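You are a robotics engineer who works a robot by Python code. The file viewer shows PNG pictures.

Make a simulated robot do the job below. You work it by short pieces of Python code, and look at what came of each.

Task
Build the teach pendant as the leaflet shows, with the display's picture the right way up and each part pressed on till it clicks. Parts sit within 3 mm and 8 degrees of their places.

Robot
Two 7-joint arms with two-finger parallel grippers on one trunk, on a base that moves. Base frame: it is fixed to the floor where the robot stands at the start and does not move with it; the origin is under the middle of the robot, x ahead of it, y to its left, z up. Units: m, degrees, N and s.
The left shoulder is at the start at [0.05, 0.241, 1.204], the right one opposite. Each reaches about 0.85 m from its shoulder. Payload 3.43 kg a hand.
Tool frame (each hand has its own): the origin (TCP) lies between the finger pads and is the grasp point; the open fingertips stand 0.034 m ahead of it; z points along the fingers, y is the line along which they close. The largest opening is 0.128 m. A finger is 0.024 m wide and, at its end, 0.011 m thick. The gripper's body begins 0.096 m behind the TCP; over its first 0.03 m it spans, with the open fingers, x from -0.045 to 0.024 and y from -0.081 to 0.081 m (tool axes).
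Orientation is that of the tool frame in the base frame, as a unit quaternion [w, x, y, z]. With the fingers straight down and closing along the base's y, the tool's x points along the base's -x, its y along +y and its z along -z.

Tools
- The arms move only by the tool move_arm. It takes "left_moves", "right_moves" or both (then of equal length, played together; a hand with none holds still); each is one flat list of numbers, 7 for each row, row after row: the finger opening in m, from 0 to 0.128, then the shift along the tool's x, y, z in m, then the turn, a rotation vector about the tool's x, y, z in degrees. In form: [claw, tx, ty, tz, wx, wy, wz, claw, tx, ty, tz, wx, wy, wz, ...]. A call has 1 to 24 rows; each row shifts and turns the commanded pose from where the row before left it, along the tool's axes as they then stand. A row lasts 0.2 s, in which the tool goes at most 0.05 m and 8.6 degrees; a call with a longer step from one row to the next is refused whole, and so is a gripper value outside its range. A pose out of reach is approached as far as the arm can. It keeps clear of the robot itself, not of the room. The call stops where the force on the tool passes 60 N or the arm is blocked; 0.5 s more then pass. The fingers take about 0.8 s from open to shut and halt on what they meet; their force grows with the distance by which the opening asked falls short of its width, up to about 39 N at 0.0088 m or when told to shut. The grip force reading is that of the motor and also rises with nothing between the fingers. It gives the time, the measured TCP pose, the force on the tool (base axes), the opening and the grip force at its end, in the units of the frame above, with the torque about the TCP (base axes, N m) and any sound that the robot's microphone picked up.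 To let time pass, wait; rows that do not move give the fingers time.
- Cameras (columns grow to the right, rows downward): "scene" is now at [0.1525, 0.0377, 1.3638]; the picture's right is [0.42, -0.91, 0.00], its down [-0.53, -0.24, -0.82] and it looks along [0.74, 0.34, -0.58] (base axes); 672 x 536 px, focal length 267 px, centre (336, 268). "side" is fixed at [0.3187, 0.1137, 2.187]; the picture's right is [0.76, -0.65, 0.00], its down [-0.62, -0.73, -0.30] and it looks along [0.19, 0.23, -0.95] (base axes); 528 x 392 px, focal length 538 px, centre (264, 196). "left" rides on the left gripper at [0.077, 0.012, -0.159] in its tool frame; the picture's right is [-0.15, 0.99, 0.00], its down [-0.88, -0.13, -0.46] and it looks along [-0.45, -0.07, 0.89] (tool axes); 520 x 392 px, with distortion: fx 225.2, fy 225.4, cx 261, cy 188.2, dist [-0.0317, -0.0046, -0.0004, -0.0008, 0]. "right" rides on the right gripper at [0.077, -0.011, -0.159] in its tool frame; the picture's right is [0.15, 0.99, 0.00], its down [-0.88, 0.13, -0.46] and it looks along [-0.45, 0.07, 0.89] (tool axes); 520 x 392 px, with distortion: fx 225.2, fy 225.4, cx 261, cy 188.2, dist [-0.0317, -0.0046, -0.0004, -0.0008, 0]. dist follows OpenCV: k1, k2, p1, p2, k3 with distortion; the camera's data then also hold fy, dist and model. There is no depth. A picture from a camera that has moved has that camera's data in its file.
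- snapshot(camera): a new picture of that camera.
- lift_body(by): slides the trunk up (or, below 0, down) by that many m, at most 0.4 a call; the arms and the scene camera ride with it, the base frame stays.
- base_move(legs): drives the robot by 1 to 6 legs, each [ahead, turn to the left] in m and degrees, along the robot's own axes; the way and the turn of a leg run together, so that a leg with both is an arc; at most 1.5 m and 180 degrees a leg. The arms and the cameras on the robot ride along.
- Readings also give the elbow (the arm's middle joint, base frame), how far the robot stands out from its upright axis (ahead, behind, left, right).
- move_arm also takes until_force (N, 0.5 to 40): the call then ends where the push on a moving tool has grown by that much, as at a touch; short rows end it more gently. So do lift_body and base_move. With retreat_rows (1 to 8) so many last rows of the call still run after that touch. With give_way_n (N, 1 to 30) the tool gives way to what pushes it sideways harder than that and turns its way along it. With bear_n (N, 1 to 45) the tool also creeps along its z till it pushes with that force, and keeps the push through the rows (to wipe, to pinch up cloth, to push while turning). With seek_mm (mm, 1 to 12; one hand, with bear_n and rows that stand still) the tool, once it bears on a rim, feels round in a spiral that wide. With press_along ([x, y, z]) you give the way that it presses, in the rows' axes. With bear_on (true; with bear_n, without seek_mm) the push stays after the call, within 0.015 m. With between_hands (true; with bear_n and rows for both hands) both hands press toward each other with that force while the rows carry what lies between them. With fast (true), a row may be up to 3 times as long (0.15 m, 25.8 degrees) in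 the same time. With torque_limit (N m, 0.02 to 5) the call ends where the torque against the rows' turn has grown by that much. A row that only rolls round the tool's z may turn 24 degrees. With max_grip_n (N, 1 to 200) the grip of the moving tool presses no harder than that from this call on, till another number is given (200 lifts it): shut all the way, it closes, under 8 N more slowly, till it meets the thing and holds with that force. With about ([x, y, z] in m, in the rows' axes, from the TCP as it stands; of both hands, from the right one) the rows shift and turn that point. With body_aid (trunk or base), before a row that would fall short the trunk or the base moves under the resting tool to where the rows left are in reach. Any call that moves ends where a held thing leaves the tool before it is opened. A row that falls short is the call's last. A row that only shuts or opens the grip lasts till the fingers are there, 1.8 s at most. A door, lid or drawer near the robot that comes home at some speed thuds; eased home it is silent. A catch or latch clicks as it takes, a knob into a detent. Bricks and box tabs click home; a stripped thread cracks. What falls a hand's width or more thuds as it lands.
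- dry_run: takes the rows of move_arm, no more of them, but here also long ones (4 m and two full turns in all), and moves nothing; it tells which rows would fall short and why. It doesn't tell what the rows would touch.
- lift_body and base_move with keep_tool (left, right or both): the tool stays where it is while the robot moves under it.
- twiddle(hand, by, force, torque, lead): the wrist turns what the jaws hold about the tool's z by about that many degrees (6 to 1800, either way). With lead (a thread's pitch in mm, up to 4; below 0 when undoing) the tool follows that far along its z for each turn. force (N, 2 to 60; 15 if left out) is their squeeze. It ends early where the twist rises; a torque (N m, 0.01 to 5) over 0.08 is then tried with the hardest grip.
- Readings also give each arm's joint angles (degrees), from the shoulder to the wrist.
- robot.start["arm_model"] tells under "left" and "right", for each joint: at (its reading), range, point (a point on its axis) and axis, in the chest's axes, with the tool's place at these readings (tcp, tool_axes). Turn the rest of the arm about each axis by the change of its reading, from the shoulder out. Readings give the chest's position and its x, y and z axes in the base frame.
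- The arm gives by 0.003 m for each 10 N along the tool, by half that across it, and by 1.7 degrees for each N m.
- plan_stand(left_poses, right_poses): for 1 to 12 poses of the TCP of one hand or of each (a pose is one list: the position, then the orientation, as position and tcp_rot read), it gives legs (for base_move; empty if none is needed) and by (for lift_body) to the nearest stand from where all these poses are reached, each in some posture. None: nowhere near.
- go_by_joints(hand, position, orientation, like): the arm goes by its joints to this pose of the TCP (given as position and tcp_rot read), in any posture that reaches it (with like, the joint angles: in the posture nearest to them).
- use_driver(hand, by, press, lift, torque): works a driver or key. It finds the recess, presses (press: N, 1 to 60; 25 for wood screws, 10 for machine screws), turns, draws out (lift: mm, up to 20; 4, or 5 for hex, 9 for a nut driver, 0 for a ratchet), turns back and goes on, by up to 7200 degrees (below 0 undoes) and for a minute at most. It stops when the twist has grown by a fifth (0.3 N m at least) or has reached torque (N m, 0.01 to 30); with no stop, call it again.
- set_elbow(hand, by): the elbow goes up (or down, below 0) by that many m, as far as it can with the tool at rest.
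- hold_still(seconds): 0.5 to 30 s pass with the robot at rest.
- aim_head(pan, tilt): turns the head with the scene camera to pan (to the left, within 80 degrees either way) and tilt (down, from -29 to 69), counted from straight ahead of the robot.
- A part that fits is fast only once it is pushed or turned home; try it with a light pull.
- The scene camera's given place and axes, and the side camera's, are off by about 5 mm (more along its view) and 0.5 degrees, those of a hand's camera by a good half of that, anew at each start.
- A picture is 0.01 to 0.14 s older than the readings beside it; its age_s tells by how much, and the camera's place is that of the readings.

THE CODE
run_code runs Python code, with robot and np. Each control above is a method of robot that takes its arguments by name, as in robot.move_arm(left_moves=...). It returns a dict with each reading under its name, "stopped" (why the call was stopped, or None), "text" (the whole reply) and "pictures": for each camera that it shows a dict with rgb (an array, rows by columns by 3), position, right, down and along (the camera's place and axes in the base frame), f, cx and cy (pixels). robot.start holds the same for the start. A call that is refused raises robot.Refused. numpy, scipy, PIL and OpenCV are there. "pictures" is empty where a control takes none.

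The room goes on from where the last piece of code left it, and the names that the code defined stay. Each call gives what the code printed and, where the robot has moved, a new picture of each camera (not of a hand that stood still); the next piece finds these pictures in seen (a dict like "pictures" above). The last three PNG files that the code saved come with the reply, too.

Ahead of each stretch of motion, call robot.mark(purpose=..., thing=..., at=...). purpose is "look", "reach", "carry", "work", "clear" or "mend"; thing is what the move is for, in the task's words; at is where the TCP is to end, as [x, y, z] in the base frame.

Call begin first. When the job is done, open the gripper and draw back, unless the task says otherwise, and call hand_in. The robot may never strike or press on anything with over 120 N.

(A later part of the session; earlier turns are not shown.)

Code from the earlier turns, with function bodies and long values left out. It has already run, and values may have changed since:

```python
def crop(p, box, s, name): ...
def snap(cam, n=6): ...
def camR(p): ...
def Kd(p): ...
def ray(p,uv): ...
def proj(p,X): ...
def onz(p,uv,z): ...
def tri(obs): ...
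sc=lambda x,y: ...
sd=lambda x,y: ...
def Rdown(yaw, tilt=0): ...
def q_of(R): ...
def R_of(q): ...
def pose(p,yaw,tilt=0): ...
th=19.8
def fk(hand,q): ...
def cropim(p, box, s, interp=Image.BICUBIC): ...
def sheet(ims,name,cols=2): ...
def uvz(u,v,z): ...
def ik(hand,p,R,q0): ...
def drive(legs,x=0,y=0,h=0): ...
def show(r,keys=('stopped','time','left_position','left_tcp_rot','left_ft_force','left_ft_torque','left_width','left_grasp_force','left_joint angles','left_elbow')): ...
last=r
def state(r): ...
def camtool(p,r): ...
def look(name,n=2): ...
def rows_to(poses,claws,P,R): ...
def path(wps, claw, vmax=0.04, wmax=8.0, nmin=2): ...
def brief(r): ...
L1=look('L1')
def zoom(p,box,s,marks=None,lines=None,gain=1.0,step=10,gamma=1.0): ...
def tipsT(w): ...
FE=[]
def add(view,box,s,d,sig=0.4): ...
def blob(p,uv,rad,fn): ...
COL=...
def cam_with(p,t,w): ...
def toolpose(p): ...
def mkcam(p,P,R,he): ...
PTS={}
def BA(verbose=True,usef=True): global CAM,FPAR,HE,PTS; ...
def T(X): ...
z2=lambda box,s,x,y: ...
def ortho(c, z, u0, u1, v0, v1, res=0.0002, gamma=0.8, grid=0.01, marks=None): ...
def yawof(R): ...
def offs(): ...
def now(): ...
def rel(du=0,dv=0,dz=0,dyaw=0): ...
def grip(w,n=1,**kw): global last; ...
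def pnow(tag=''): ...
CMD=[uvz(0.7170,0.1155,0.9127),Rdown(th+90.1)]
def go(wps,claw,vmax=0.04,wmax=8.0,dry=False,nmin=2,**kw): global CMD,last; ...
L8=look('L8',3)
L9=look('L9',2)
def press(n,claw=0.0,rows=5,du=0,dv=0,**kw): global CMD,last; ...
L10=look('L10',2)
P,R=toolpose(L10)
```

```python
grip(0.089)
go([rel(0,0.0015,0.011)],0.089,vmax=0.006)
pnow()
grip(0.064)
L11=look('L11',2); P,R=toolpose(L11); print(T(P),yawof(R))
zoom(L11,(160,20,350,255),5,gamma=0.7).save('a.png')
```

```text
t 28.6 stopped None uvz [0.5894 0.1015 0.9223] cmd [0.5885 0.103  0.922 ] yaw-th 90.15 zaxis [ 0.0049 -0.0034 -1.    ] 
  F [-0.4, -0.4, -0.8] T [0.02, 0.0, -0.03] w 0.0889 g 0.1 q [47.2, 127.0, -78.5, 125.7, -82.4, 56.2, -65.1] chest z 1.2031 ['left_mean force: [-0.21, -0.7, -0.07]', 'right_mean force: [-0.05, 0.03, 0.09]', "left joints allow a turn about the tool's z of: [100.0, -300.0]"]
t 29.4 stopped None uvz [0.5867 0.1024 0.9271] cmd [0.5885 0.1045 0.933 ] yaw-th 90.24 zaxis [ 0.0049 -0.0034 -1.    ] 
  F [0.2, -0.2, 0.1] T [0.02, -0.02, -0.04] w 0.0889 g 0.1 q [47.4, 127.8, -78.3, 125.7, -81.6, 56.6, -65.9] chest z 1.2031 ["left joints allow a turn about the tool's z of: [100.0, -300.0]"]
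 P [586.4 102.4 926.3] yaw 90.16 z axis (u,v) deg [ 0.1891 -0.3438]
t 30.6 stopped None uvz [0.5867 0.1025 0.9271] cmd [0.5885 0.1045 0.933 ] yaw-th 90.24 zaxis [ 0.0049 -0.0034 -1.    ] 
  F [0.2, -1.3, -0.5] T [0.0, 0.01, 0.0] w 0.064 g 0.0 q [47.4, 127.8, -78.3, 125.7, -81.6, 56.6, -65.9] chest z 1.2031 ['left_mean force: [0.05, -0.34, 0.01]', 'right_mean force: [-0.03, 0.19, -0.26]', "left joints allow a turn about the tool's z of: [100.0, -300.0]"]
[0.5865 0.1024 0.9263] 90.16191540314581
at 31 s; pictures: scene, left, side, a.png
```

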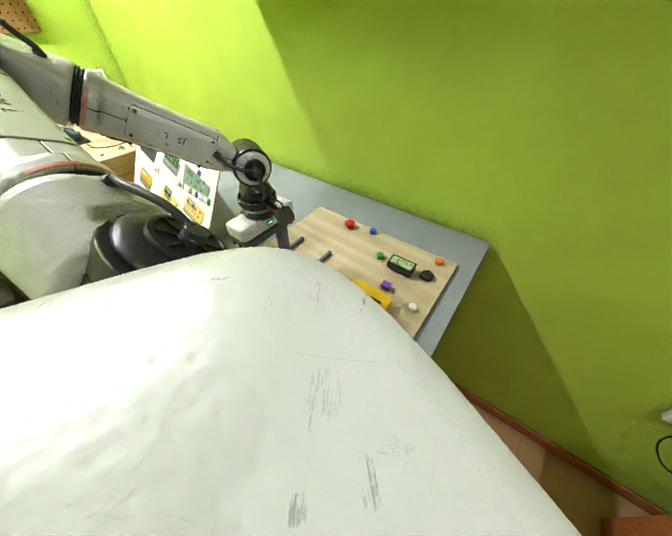

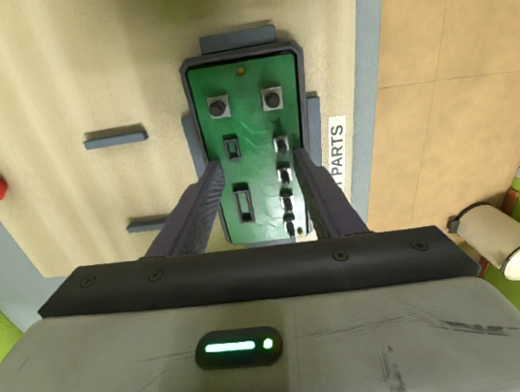

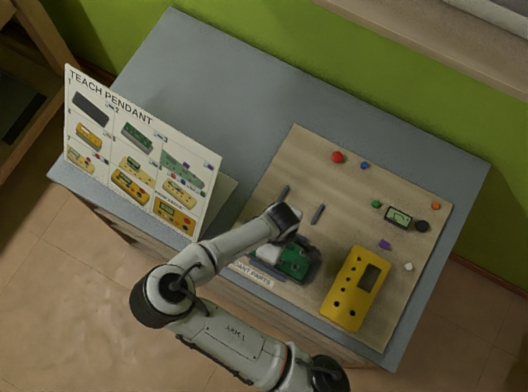

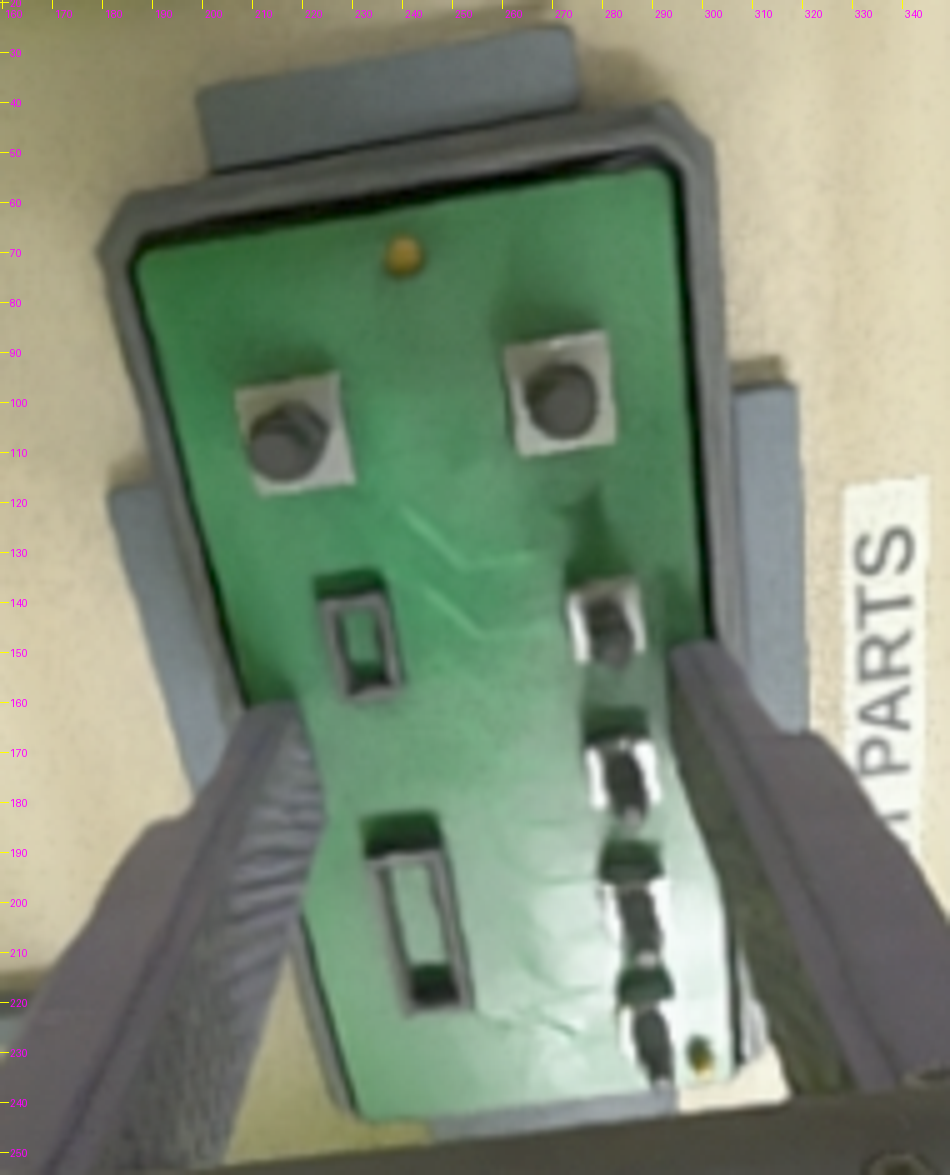

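```python
press(20,claw=0.064,du=0.001)
L12=look('L12',2); P,R=toolpose(L12); print(T(P),yawof(R))
zoom(L12,(160,20,350,255),5,gamma=0.7).save('a.png')
```

```text
t 31.8 stopped None uvz [0.5861 0.1029 0.9251] cmd [0.5895 0.1045 0.9251] yaw-th 90.24 zaxis [-0.0011 -0.0016 -1.    ] 
  F [-3.1, -1.1, 21.0] T [-0.06, 0.15, -0.02] w 0.0643 g 0.3 q [46.9, 127.0, -78.2, 125.3, -82.0, 56.6, -65.5] chest z 1.2047 ['left_mean force: [-2.85, -1.36, 19.91]', 'right_mean force: [0.04, -0.28, -0.27]', "left joints allow a turn about the tool's z of: [100.0, -310.0]"]
[0.5873 0.1014 0.9251] 90.14357860079662
at 32 s; pictures: scene, side, a.png
```

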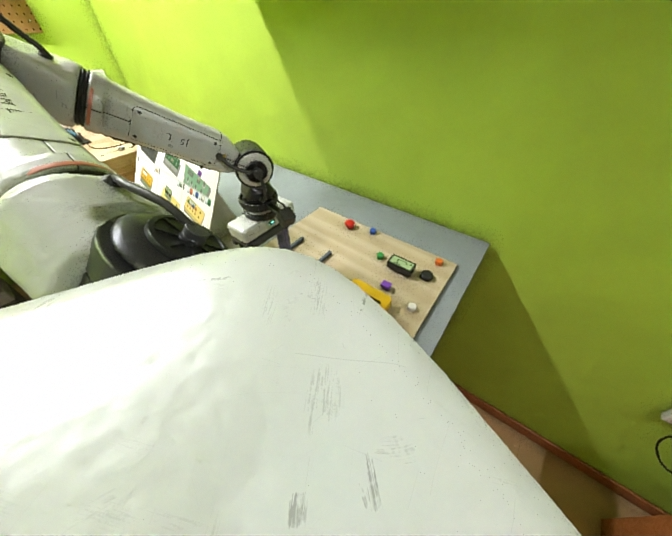

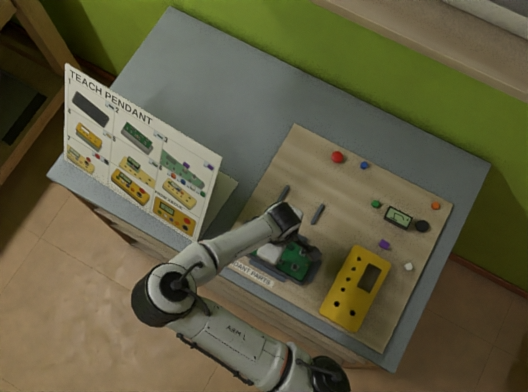

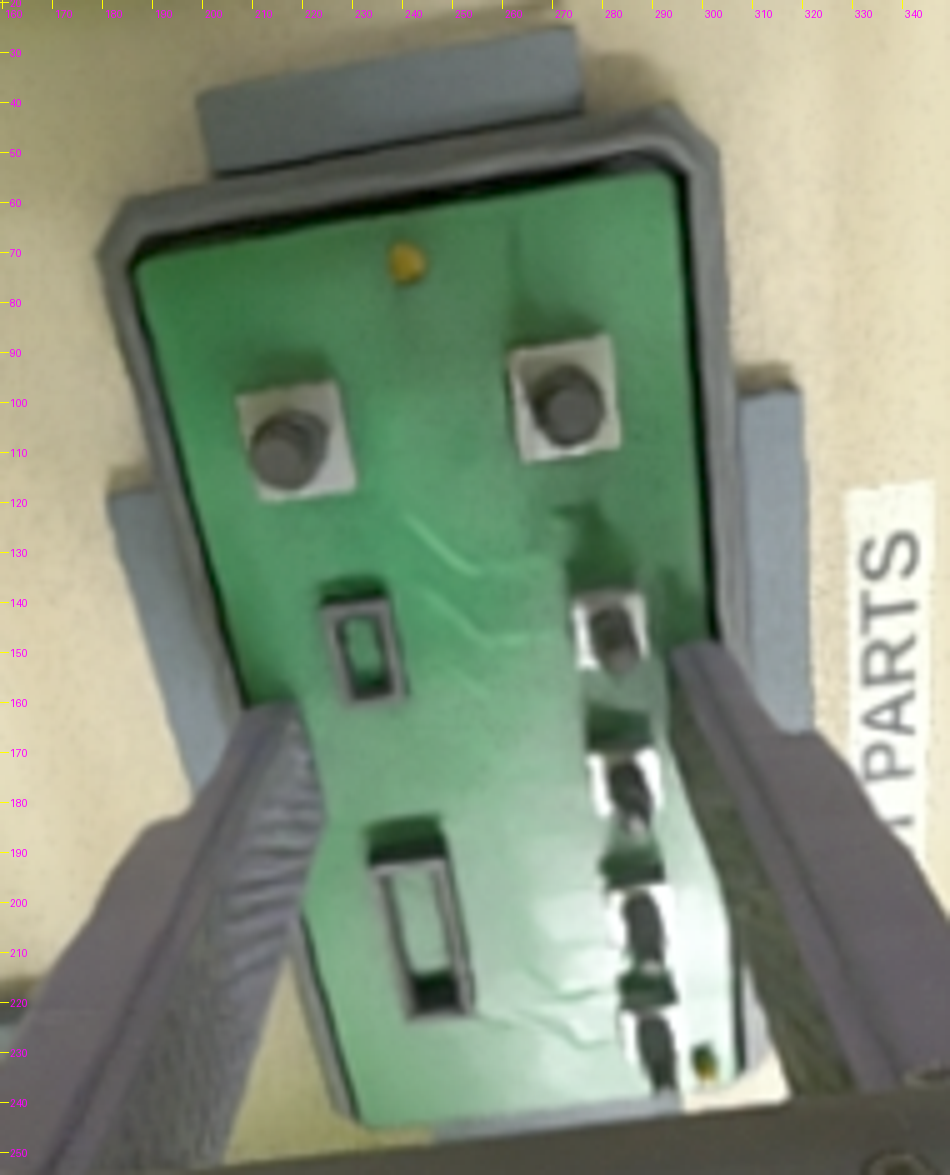

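```python
press(35,claw=0.064,du=-0.0005,rows=6)
print(last['text'])
pnow()
```

```text
t 33.2 stopped None uvz [0.5863 0.1029 0.925 ] cmd [0.589  0.1045 0.925 ] yaw-th 90.24 zaxis [-0.0016  0.0011 -1.    ] 
  F [-3.9, -1.1, 35.1] T [-0.13, 0.28, -0.03] w 0.0643 g 0.4 q [46.8, 126.8, -78.2, 125.0, -82.0, 56.5, -65.5] chest z 1.2033 ['left_mean force: [-3.57, -1.68, 33.96]', 'right_mean force: [-0.04, 0.28, -0.13]', "left joints allow a turn about the tool's z of: [100.0, -240.0]"]
time: 33.2
left_position: [0.5168, 0.2954, 0.925]
left_tcp_rot: [0.0, 0.819, -0.573, -0.001]
left_ft_force: [-3.9, -1.1, 35.1]
left_mean force: [-3.57, -1.68, 33.96]
left_ft_torque: [-0.13, 0.28, -0.03]
left_width: 0.0643
left_grasp_force: 0.4
left_joint angles: [46.8, 126.8, -78.2, 125.0, -82.0, 56.5, -65.5]
left_elbow: [0.2664, 0.2976, 1.3248]
right_position: [0.5495, -0.5959, 1.1719]
right_tcp_rot: [0.0, 0.053, 0.999, 0.002]
right_ft_force: [0.1, -0.1, -0.2]
right_mean force: [-0.04, 0.28, -0.13]
right_ft_torque: [0.01, -0.02, 0.01]
right_width: 0.1281
right_grasp_force: 0.0
right_joint angles: [5.4, 117.1, 21.5, 118.5, -53.0, 98.4, -144.7]
right_elbow: [0.2849, -0.7257, 1.3502]
left joints allow a turn about the tool's z of: [100.0, -240.0]
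trunk travel left (down, up): [-0.375, 0.026]
robot x, y, heading: [0.2828, -0.2064, -6.1]
stands out: [0.351, 0.28, 0.574, 0.591]
chest position: [0.2835, -0.2094, 1.2033]
chest axes: [[0.9945, -0.1051, 0.0014], [0.1051, 0.9945, 0.0032], [-0.0017, -0.0031, 1.0]]
head pan, tilt: [62.0, 45.0]
 P [587.4 101.3 925. ] yaw 90.15 z axis (u,v) deg [-0.063 -0.   ]
at 33 s; pictures: scene, side
```

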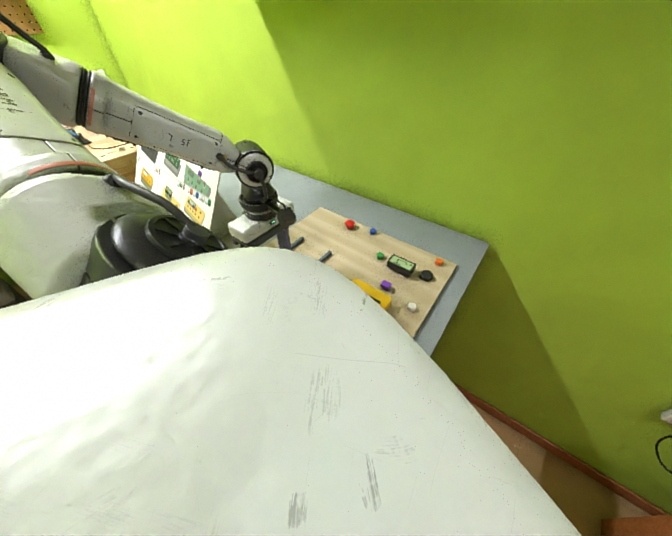

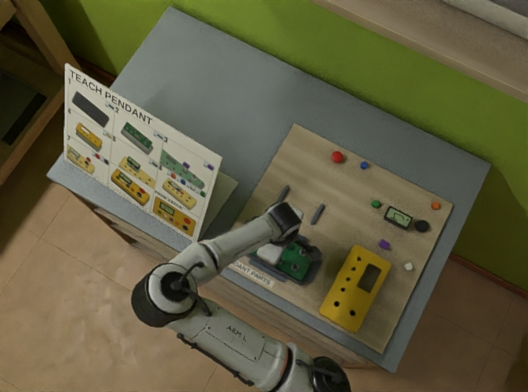

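```python
def sync():
    global CMD
    CMD=[now()[0].copy(),CMD[1]]
sync()
robot.mark(purpose='reach',thing='purple part',at=[float(a) for a in uvz(0.729,-0.1175,0.908)])
Rw=Rdown(th+90)
wps=[(uvz(0.588,0.101,0.975),Rw),(uvz(0.64,0.02,0.99),Rw),(uvz(0.729,-0.1175,0.965),Rw)]
poses,claws=path(wps,0.064,vmax=0.04)
claws=[0.064 if i<3 else 0.034 for i in range(len(poses))]
def run(poses,claws,**kw):
    global last,CMD
    assert len(poses)<=24
    last=robot.move_arm(left_moves=rows_to(poses,claws,*CMD),**kw)
    CMD=[poses[-1][0].copy(),poses[-1][1].copy()]
    if last['stopped']: CMD[0]=state(last)[0]
    brief(last); return last
run(poses,claws)
L13=look('L13',3); P,R=toolpose(L13); print(T(P),yawof(R))
zoom(L13,(110,20,480,250),3.4,gamma=0.8,step=20).save('a.png')
```

```text
t 35.7 stopped None uvz [ 0.7285 -0.1166  0.9524] cmd [ 0.729  -0.1175  0.965 ] yaw-th 90.24 zaxis [-0.0011 -0.0016 -1.    ] 
  F [-0.8, -0.5, -0.2] T [0.0, -0.02, 0.01] w 0.034 g 0.1 q [44.8, 70.9, -39.7, 110.3, -100.4, 100.7, -31.7] chest z 1.2062 ["left joints allow a turn about the tool's z of: [140.0, -200.0]"]
[ 0.7289 -0.1178  0.9517] 90.18068586652805
at 36 s; pictures: scene, left, side, a.png
```

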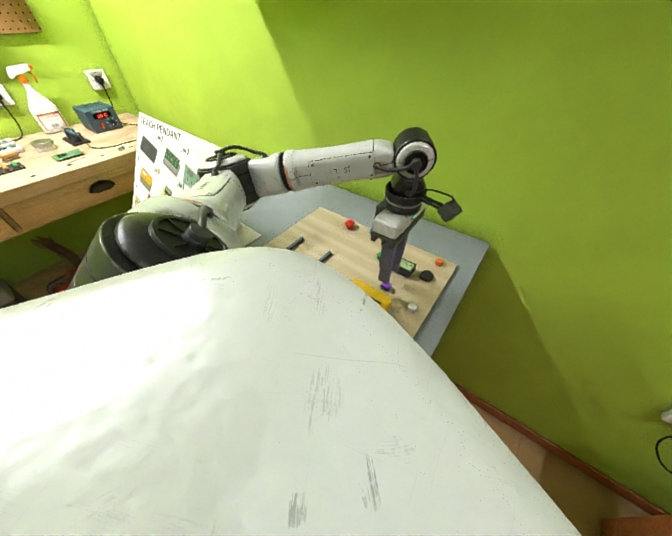

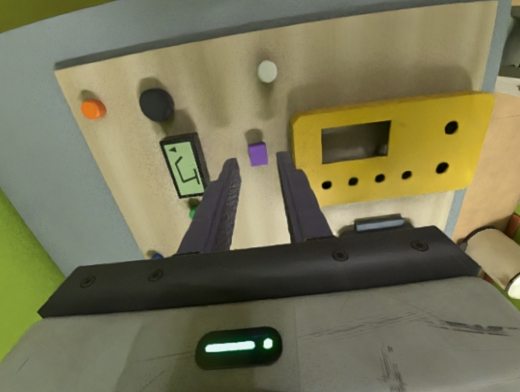

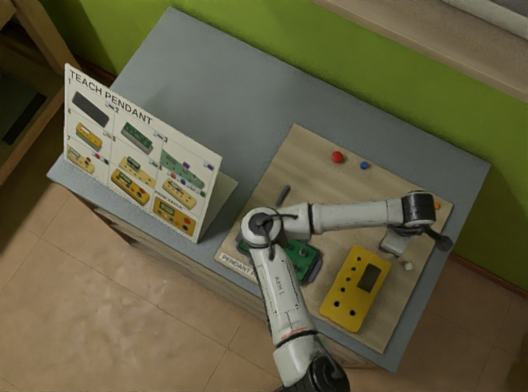

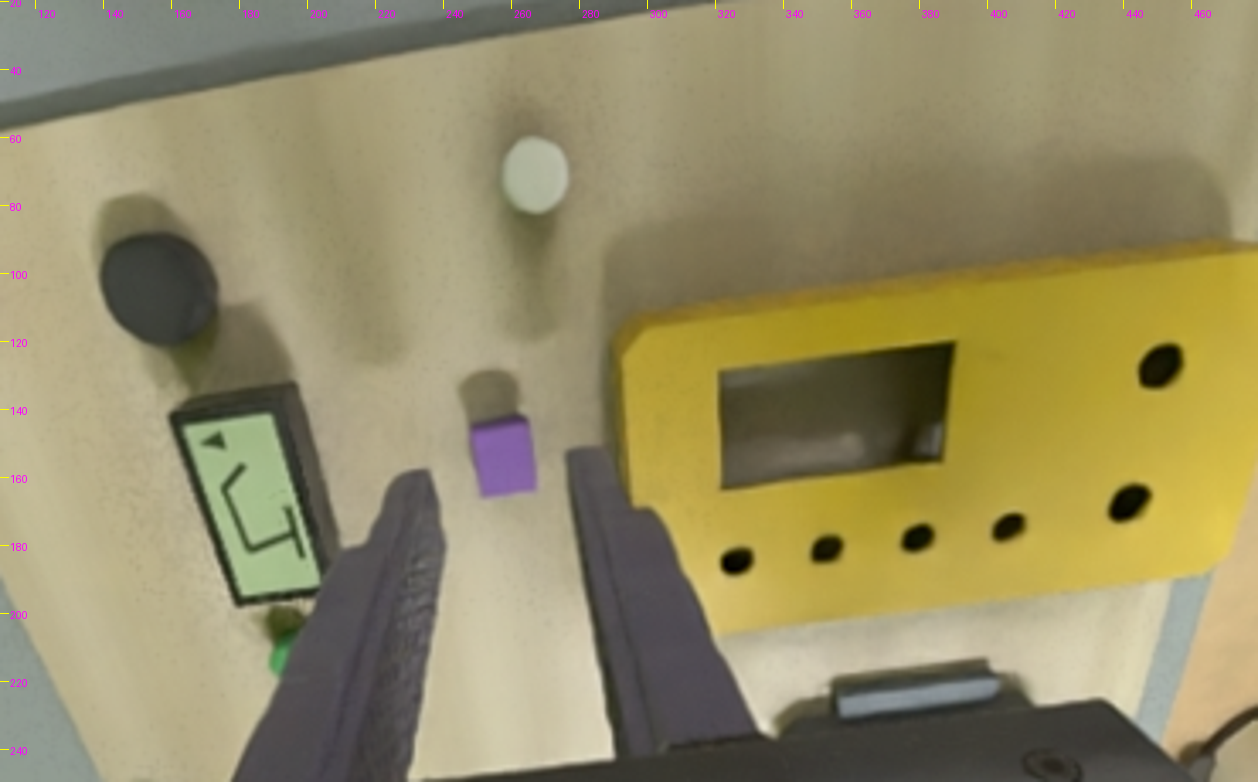

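```python
sheet([zoom(L13,(235,125,285,180),11,gamma=0.8),zoom(L13,(150,125,220,205),8,gamma=0.6)],'a.png')
zoom(L13,(280,80,505,220),5.8,gamma=0.8).save('b.png')
zoom(L1,(240,50,360,245),6,gamma=0.8).save('c.png')
```

```text
at 36 s; pictures: a.png, b.png, c.png
```

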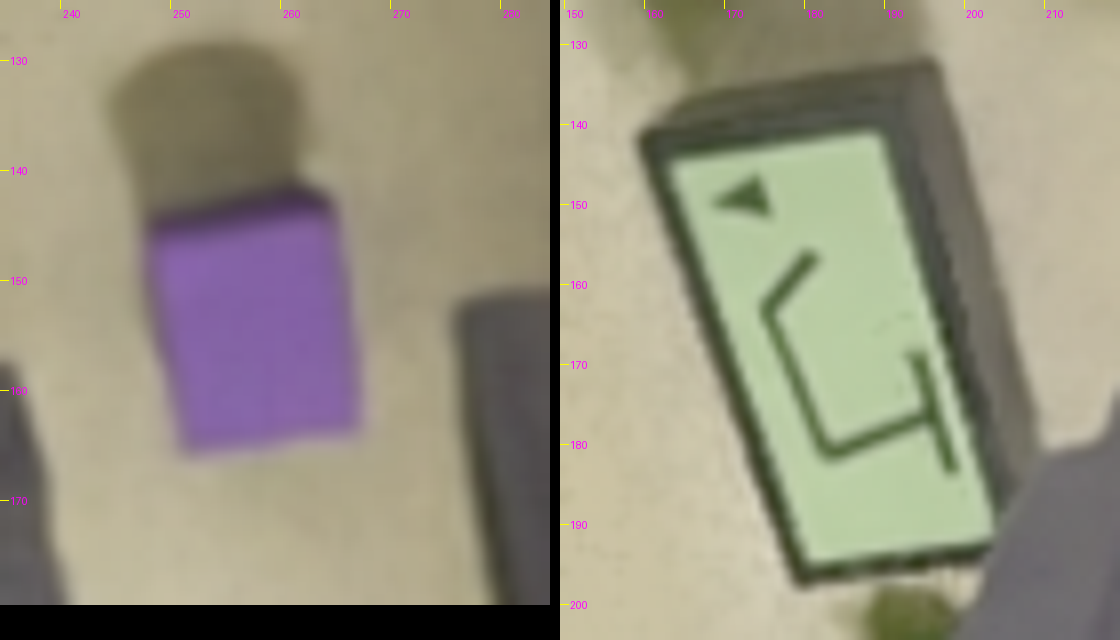

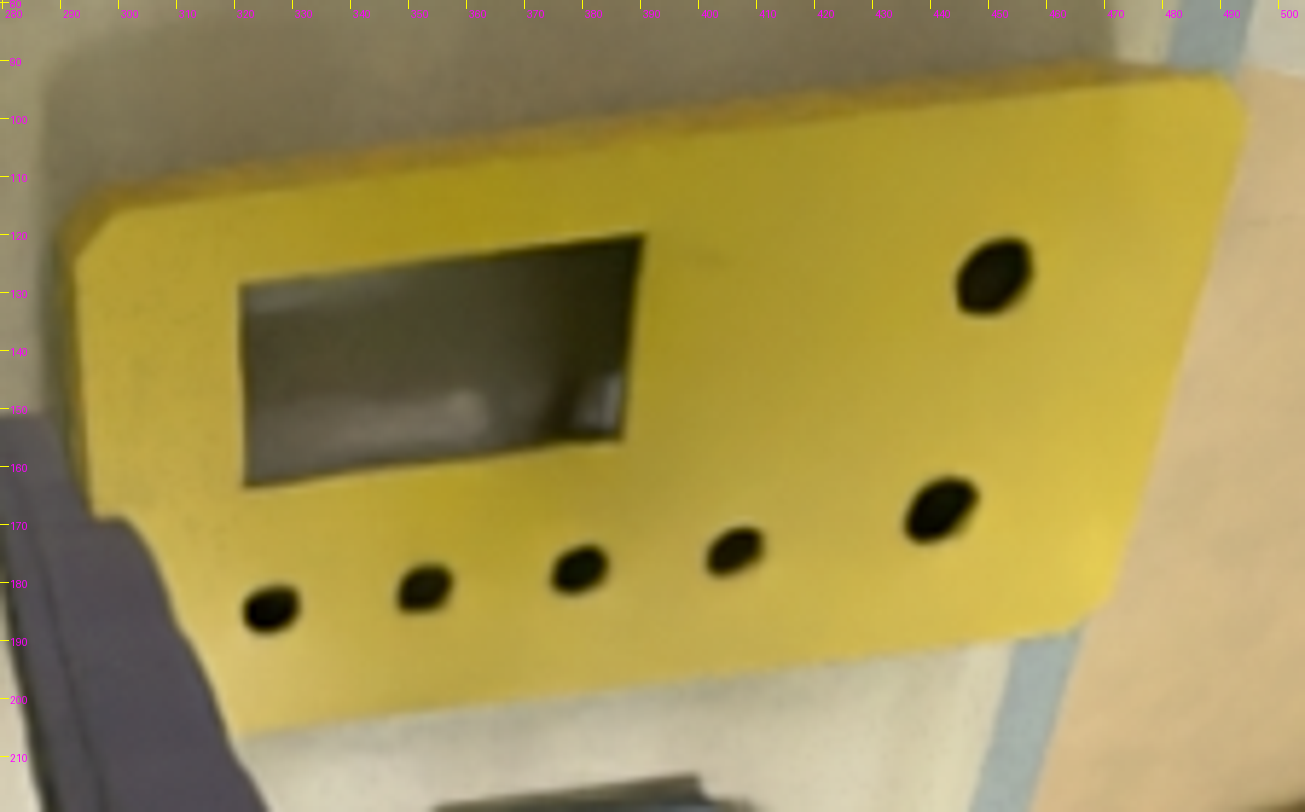

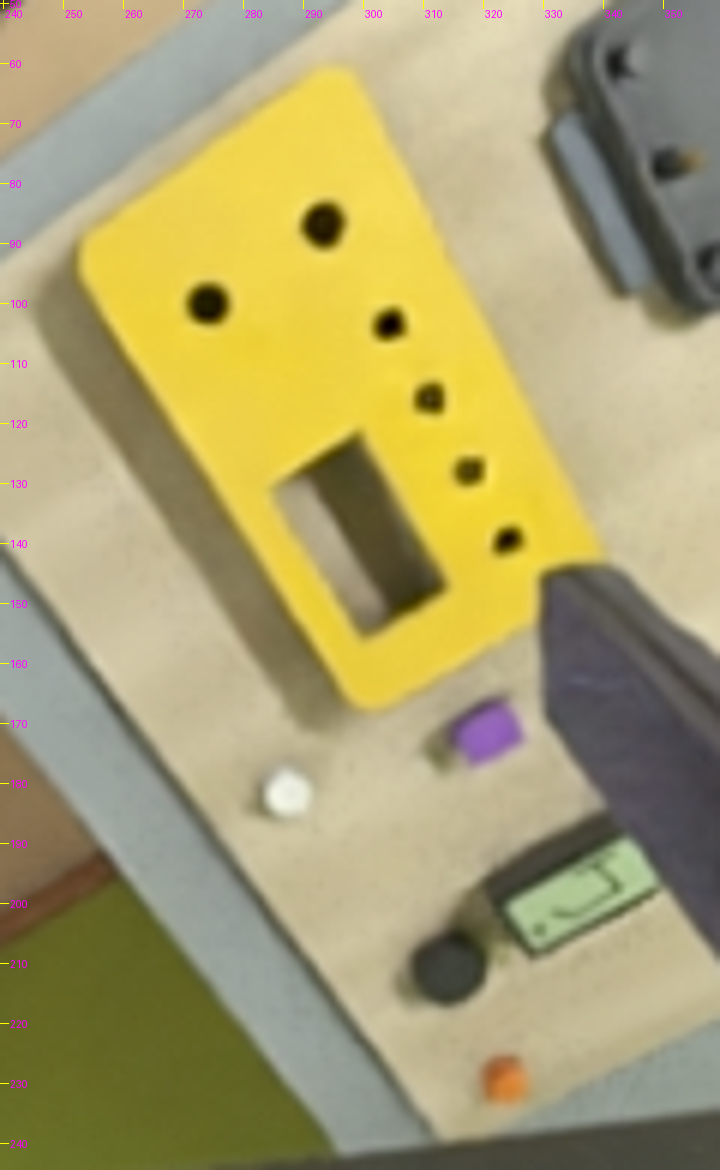

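```python
add('L13',(280,80),5.8,dict(h1=(271,608),h2=(424,588),h3=(579,569),h4=(735,551),hk=(940,510),he=(994,276),w1=(238,284),w2=(648,232),w3=(624,442),w4=(243,490)))
add('L1',(240,50),6,dict(h1=(508,539),h2=(469,470),h3=(429,398),h4=(389,324),hk=(323,224),he=(208,303),w1=(363,641),w2=(270,486),w3=(359,430),w4=(451,586),white=(287,791),black=(448,967),
    dsBR=(539,951),dsFR=(503,908),puBR=(474,768),puBL=(526,738),dTri=(539,929)),0.5)
add('L13',(150,125),8,dict(dsBR=(666-560,160),dsFR=(880-560,129),dsBL=(808-560,566),dTri=(748-560,198)))
add('L13',(235,125),11,dict(puBR=(147,234),puBL=(183,463),puFR=(334,208),puFL=(363,434)))
FE[:]=[f for f in FE if not (f[0]=='L13' and f[1] in('white','black','orange'))]
FE.append(('L13','white',(267.0,70.8),0.6)); FE.append(('L13','black',(156.3,104.3),0.7))
c,n=blob(L13,(92,108),20,COL['orange']); FE.append(('L13','orange',c,0.7))
c,n=blob(L13,(258,154),20,COL['purple']); FE.append(('L13','purple',c,0.8))
FE.append(('L13','matBR',(54.5,68.5),0.8))
BA(False)
for k in 'h1 h2 h3 h4 hk he w1 w2 w3 w4 white black orange purple dsBR dsFR dTri puBR puBL matBR'.split(): print(k,T(PTS[k])*1e3)
c=CAM['L13']; print(T(c['P']))
for z in (0.880,0.884,0.888): print(z,T(onz(c,[f[2] for f in FE if f[0]=='L13' and f[1] in('puBR','puBL','puFR','puFL')],z))*1e3)
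sheet([ortho(CAM[v],0.884,0.69,0.84,-0.22,-0.07,res=0.00025) for v in('L13','L1','C0','S0')],'a.png',2)
```

```text
HE mm [-0.6988  1.7012  1.982 ] +- [0.8686 0.5553 1.5494] deg [-0.2286  0.1495  0.146 ] +- [0.1385 0.1177 0.108 ] finger [ 1.4629 -0.0894] cost 53.60655163805279 205
h1 [661.5 -78.8 895.7]
h2 [633.4 -78.7 895.4]
h3 [605.3 -78.5 895.5]
h4 [577.4 -78.4 896.2]
hk [540.4 -81.  896. ]
he [ 539.9 -123.1  895.8]
w1 [ 665.8 -138.5  894.9]
w2 [ 599.8 -138.   896.1]
w3 [ 600.8 -102.9  897.5]
w4 [ 665.8 -102.5  895.1]
white [ 709.  -194.   878.3]
black [ 820.7 -180.9  874.5]
orange [ 885.9 -187.5  875.1]
purple [ 729.  -117.9  882.1]
dsBR [ 819.3 -144.9  893.5]
dsFR [ 789.3 -146.5  900.9]
dTri [ 809.6 -139.4  895.7]
puBR [ 737.5 -129.   885.2]
puBL [ 737.8 -106.4  885.9]
matBR [ 914.7 -229.1  865.6]
[ 0.7289 -0.1173  0.9516]
0.88 [[ 738.  -127.5  880. ]
 [ 738.4 -104.1  880. ]
 [ 720.1 -127.4  880. ]
 [ 720.4 -104.5  880. ]]
0.884 [[ 737.6 -128.7  884. ]
 [ 738.  -105.6  884. ]
 [ 720.  -128.6  884. ]
 [ 720.3 -106.1  884. ]]
0.888 [[ 737.2 -129.8  888. ]
 [ 737.6 -107.2  888. ]
 [ 719.9 -129.7  888. ]
 [ 720.2 -107.6  888. ]]
at 36 s; pictures: a.png
```

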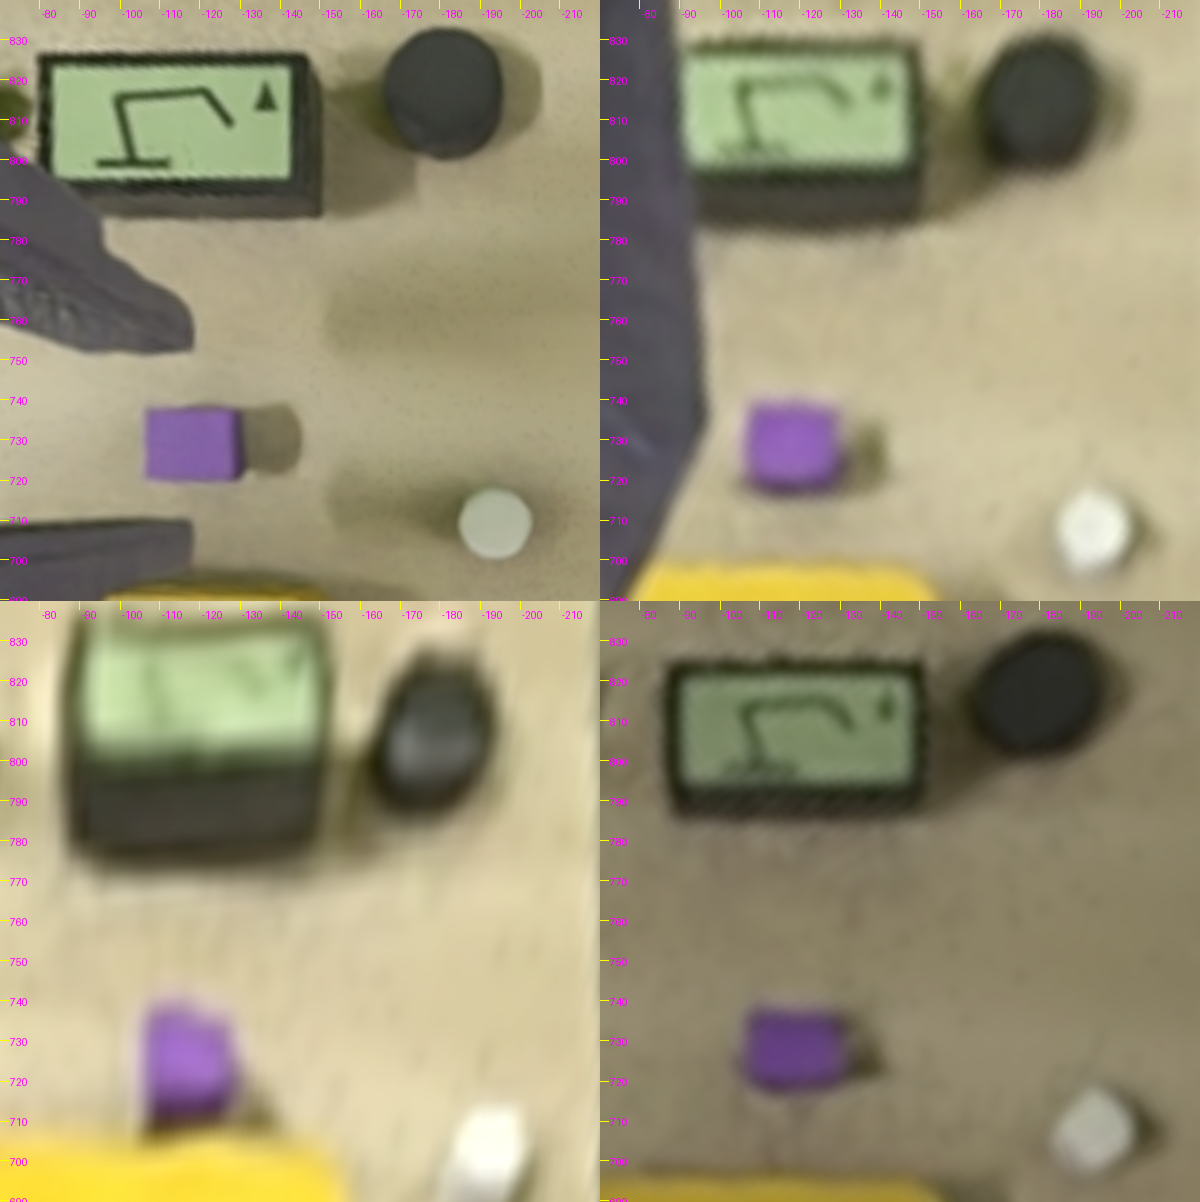

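```python
CMD=[CAM['L13']['P'].copy(),CMD[1]]
go([(uvz(0.7290,-0.1176,0.9105),Rdown(th+89.8))],0.028,vmax=0.015)
L14=look('L14',2); P,R=toolpose(L14); print(T(P),yawof(R))
c=mkcam(L14,P,R,HE)
zoom(L14,(215,120,300,200),10,gamma=0.8,marks=proj(c,[uvz(0.7289+a*0.00875,-0.1176+b*0.01125,0.8855) for a in(-1,1) for b in(-1,1)])).save('a.png')
```

```text
t 36.9 stopped None uvz [ 0.7273 -0.1176  0.9119] cmd [ 0.729  -0.1176  0.9105] yaw-th 89.74 zaxis [ 0.0005 -0.0028 -1.    ] 
  F [-0.1, -0.2, 0.1] T [0.0, 0.01, -0.02] w 0.0281 g 0.0 q [40.3, 70.8, -41.9, 109.8, -103.6, 94.8, -32.6] chest z 1.2062 ["left joints allow a turn about the tool's z of: [140.0, -210.0]"]
[ 0.7277 -0.1181  0.9117] 89.64334796895686
at 37 s; pictures: scene, left, side, a.png
```

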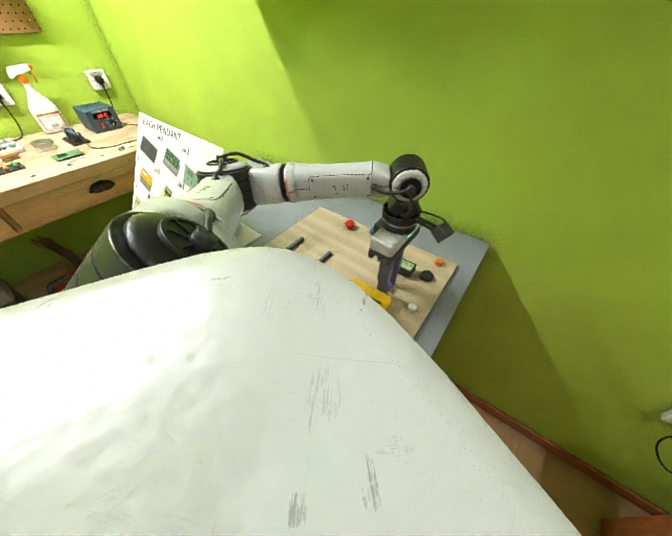

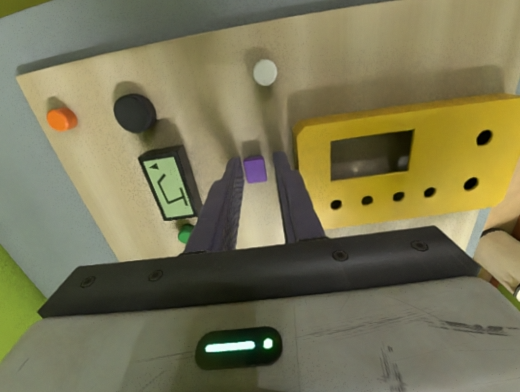

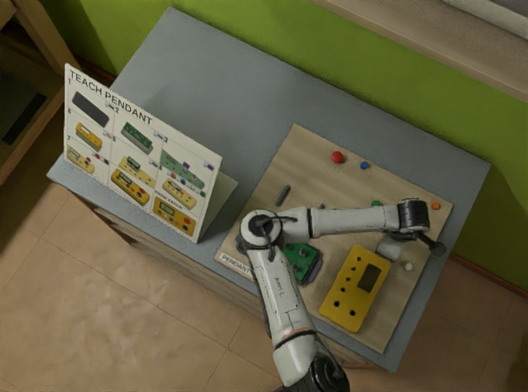

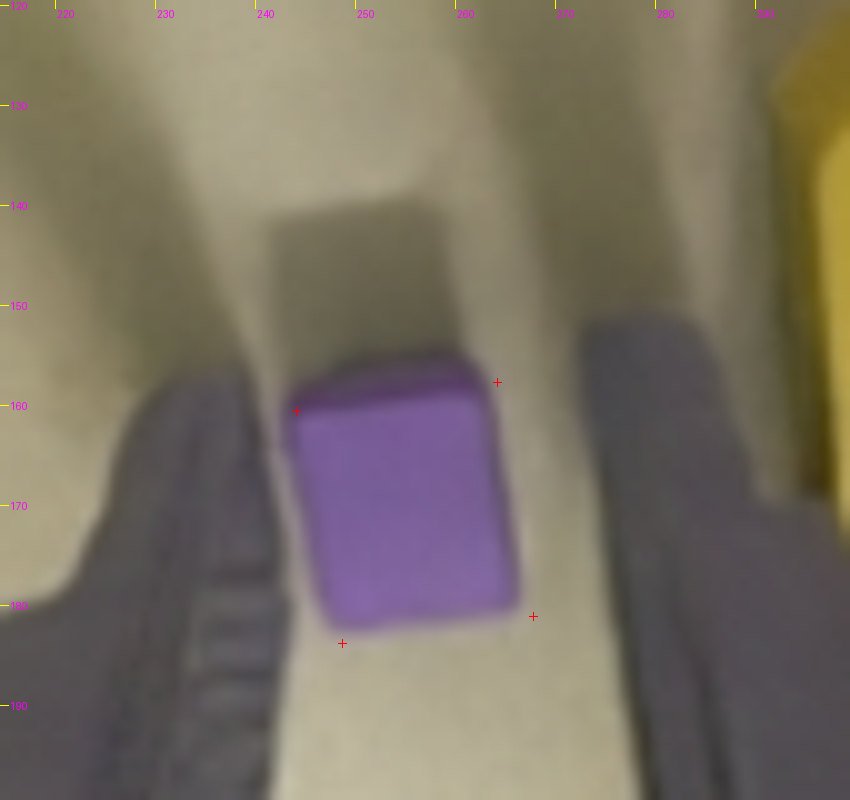

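```python
go([rel(0.0019,0.0005,-0.001)],0.024,vmax=0.002)
pnow()
grip(0.0)
L15=look('L15',2); P,R=toolpose(L15); print(T(P),yawof(R))
zoom(L15,(215,120,300,200),10,gamma=0.8).save('a.png')
```

```text
t 37.8 stopped None uvz [ 0.7305 -0.1164  0.9093] cmd [ 0.7309 -0.1171  0.9095] yaw-th 89.74 zaxis [ 0. -0. -1.] 
  F [-0.1, 0.0, -0.2] T [0.0, 0.0, 0.04] w 0.0241 g 0.0 q [40.2, 70.6, -42.0, 109.2, -103.9, 94.7, -33.0] chest z 1.2062 ["left joints allow a turn about the tool's z of: [140.0, -210.0]"]
 P [ 729.2 -117.5  909.1] yaw 89.70 z axis (u,v) deg [-0.1146 -0.0401]
t 38.6 stopped None uvz [ 0.7303 -0.1165  0.9093] cmd [ 0.7309 -0.1171  0.9095] yaw-th 89.74 zaxis [ 0.0005 -0.0028 -1.    ] 
  F [0.7, -0.9, -0.4] T [0.01, 0.0, -0.02] w 0.017 g 38.6 q [40.2, 70.6, -42.0, 109.2, -103.9, 94.7, -33.0] chest z 1.2062 ['left_mean force: [-0.03, -0.13, 0.1]', 'right_mean force: [-0.15, 0.14, -0.28]', "left joints allow a turn about the tool's z of: [140.0, -210.0]"]
[ 0.7291 -0.1176  0.9091] 89.69520941538951
at 39 s; pictures: scene, left, side, a.png
```

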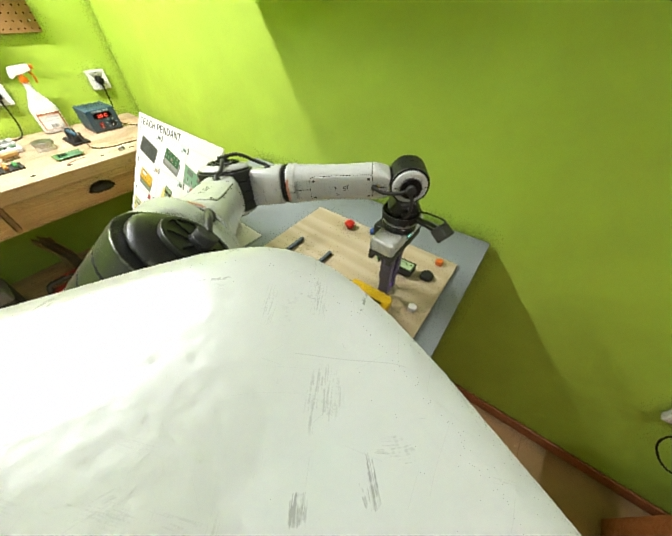

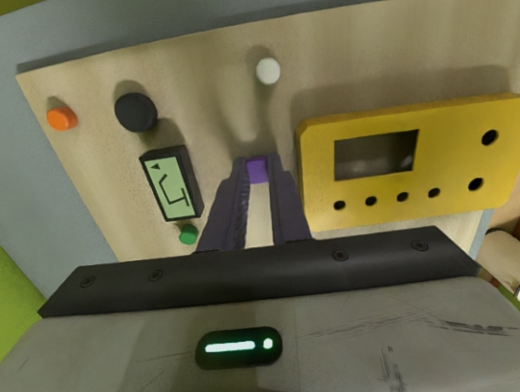

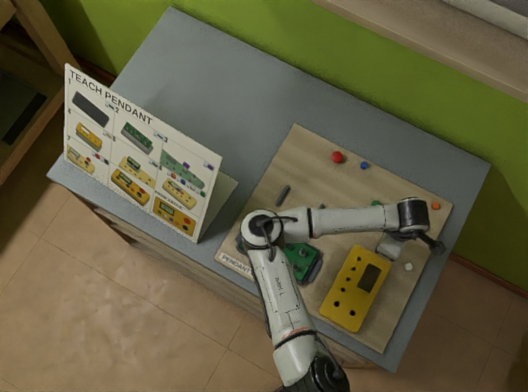

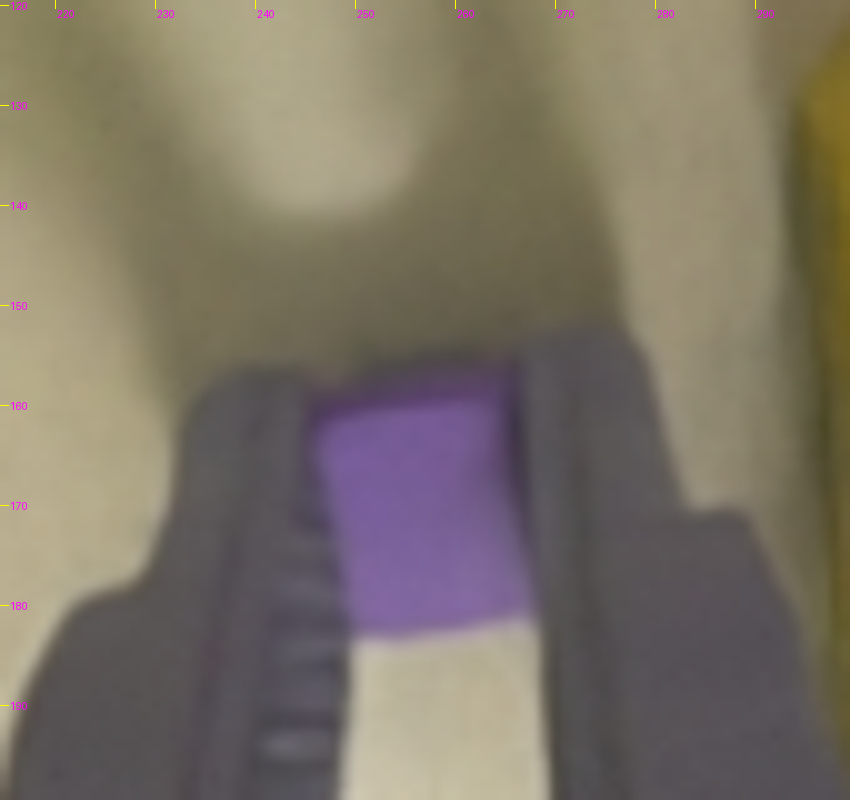

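```python
c15=mkcam(L15,*toolpose(L15),HE)
pu=onz(c15,[z2((215,120),10,*a) for a in[(315,420),(352,641),(520,394),(537,617)]],0.8855); print(T(pu)*1e3, T(pu.mean(0)-c15['P'])*1e3)
robot.mark(purpose='carry',thing='purple part',at=[float(a) for a in uvz(0.6058,0.0818,0.931)])
Rw=Rdown(th+90)
go([(CMD[0]+[0,0,0.035],Rw),(uvz(0.70,-0.07,0.975),Rw),(uvz(0.615,0.066,0.975),Rw),(uvz(0.6065,0.082,0.96),Rw),(uvz(0.6065,0.082,0.949),Rw)],0.0,vmax=0.035)
L16=look('L16',3); P,R=toolpose(L16); print(T(P),yawof(R))
zoom(L16,(170,40,340,245),5.5,gamma=0.7).save('a.png')
```

```text
[[ 737.3 -128.3  885.5]
 [ 737.9 -107.1  885.5]
 [ 719.8 -127.9  885.5]
 [ 721.2 -106.9  885.5]] [ -0.1   0.  -23.6]
t 41.0 stopped None uvz [0.6064 0.085  0.9493] cmd [0.6065 0.082  0.949 ] yaw-th 90.15 zaxis [-0.0018 -0.0061 -1.    ] 
  F [-0.3, 0.4, -0.5] T [-0.02, 0.01, 0.0] w 0.017 g 38.8 q [42.9, 125.9, -68.9, 125.0, -78.1, 60.1, -63.0] chest z 1.2063 ["left joints allow a turn about the tool's z of: [110.0, -270.0]"]
[0.6075 0.0829 0.9498] 90.14788105479927
at 41 s; pictures: scene, left, side, a.png
```

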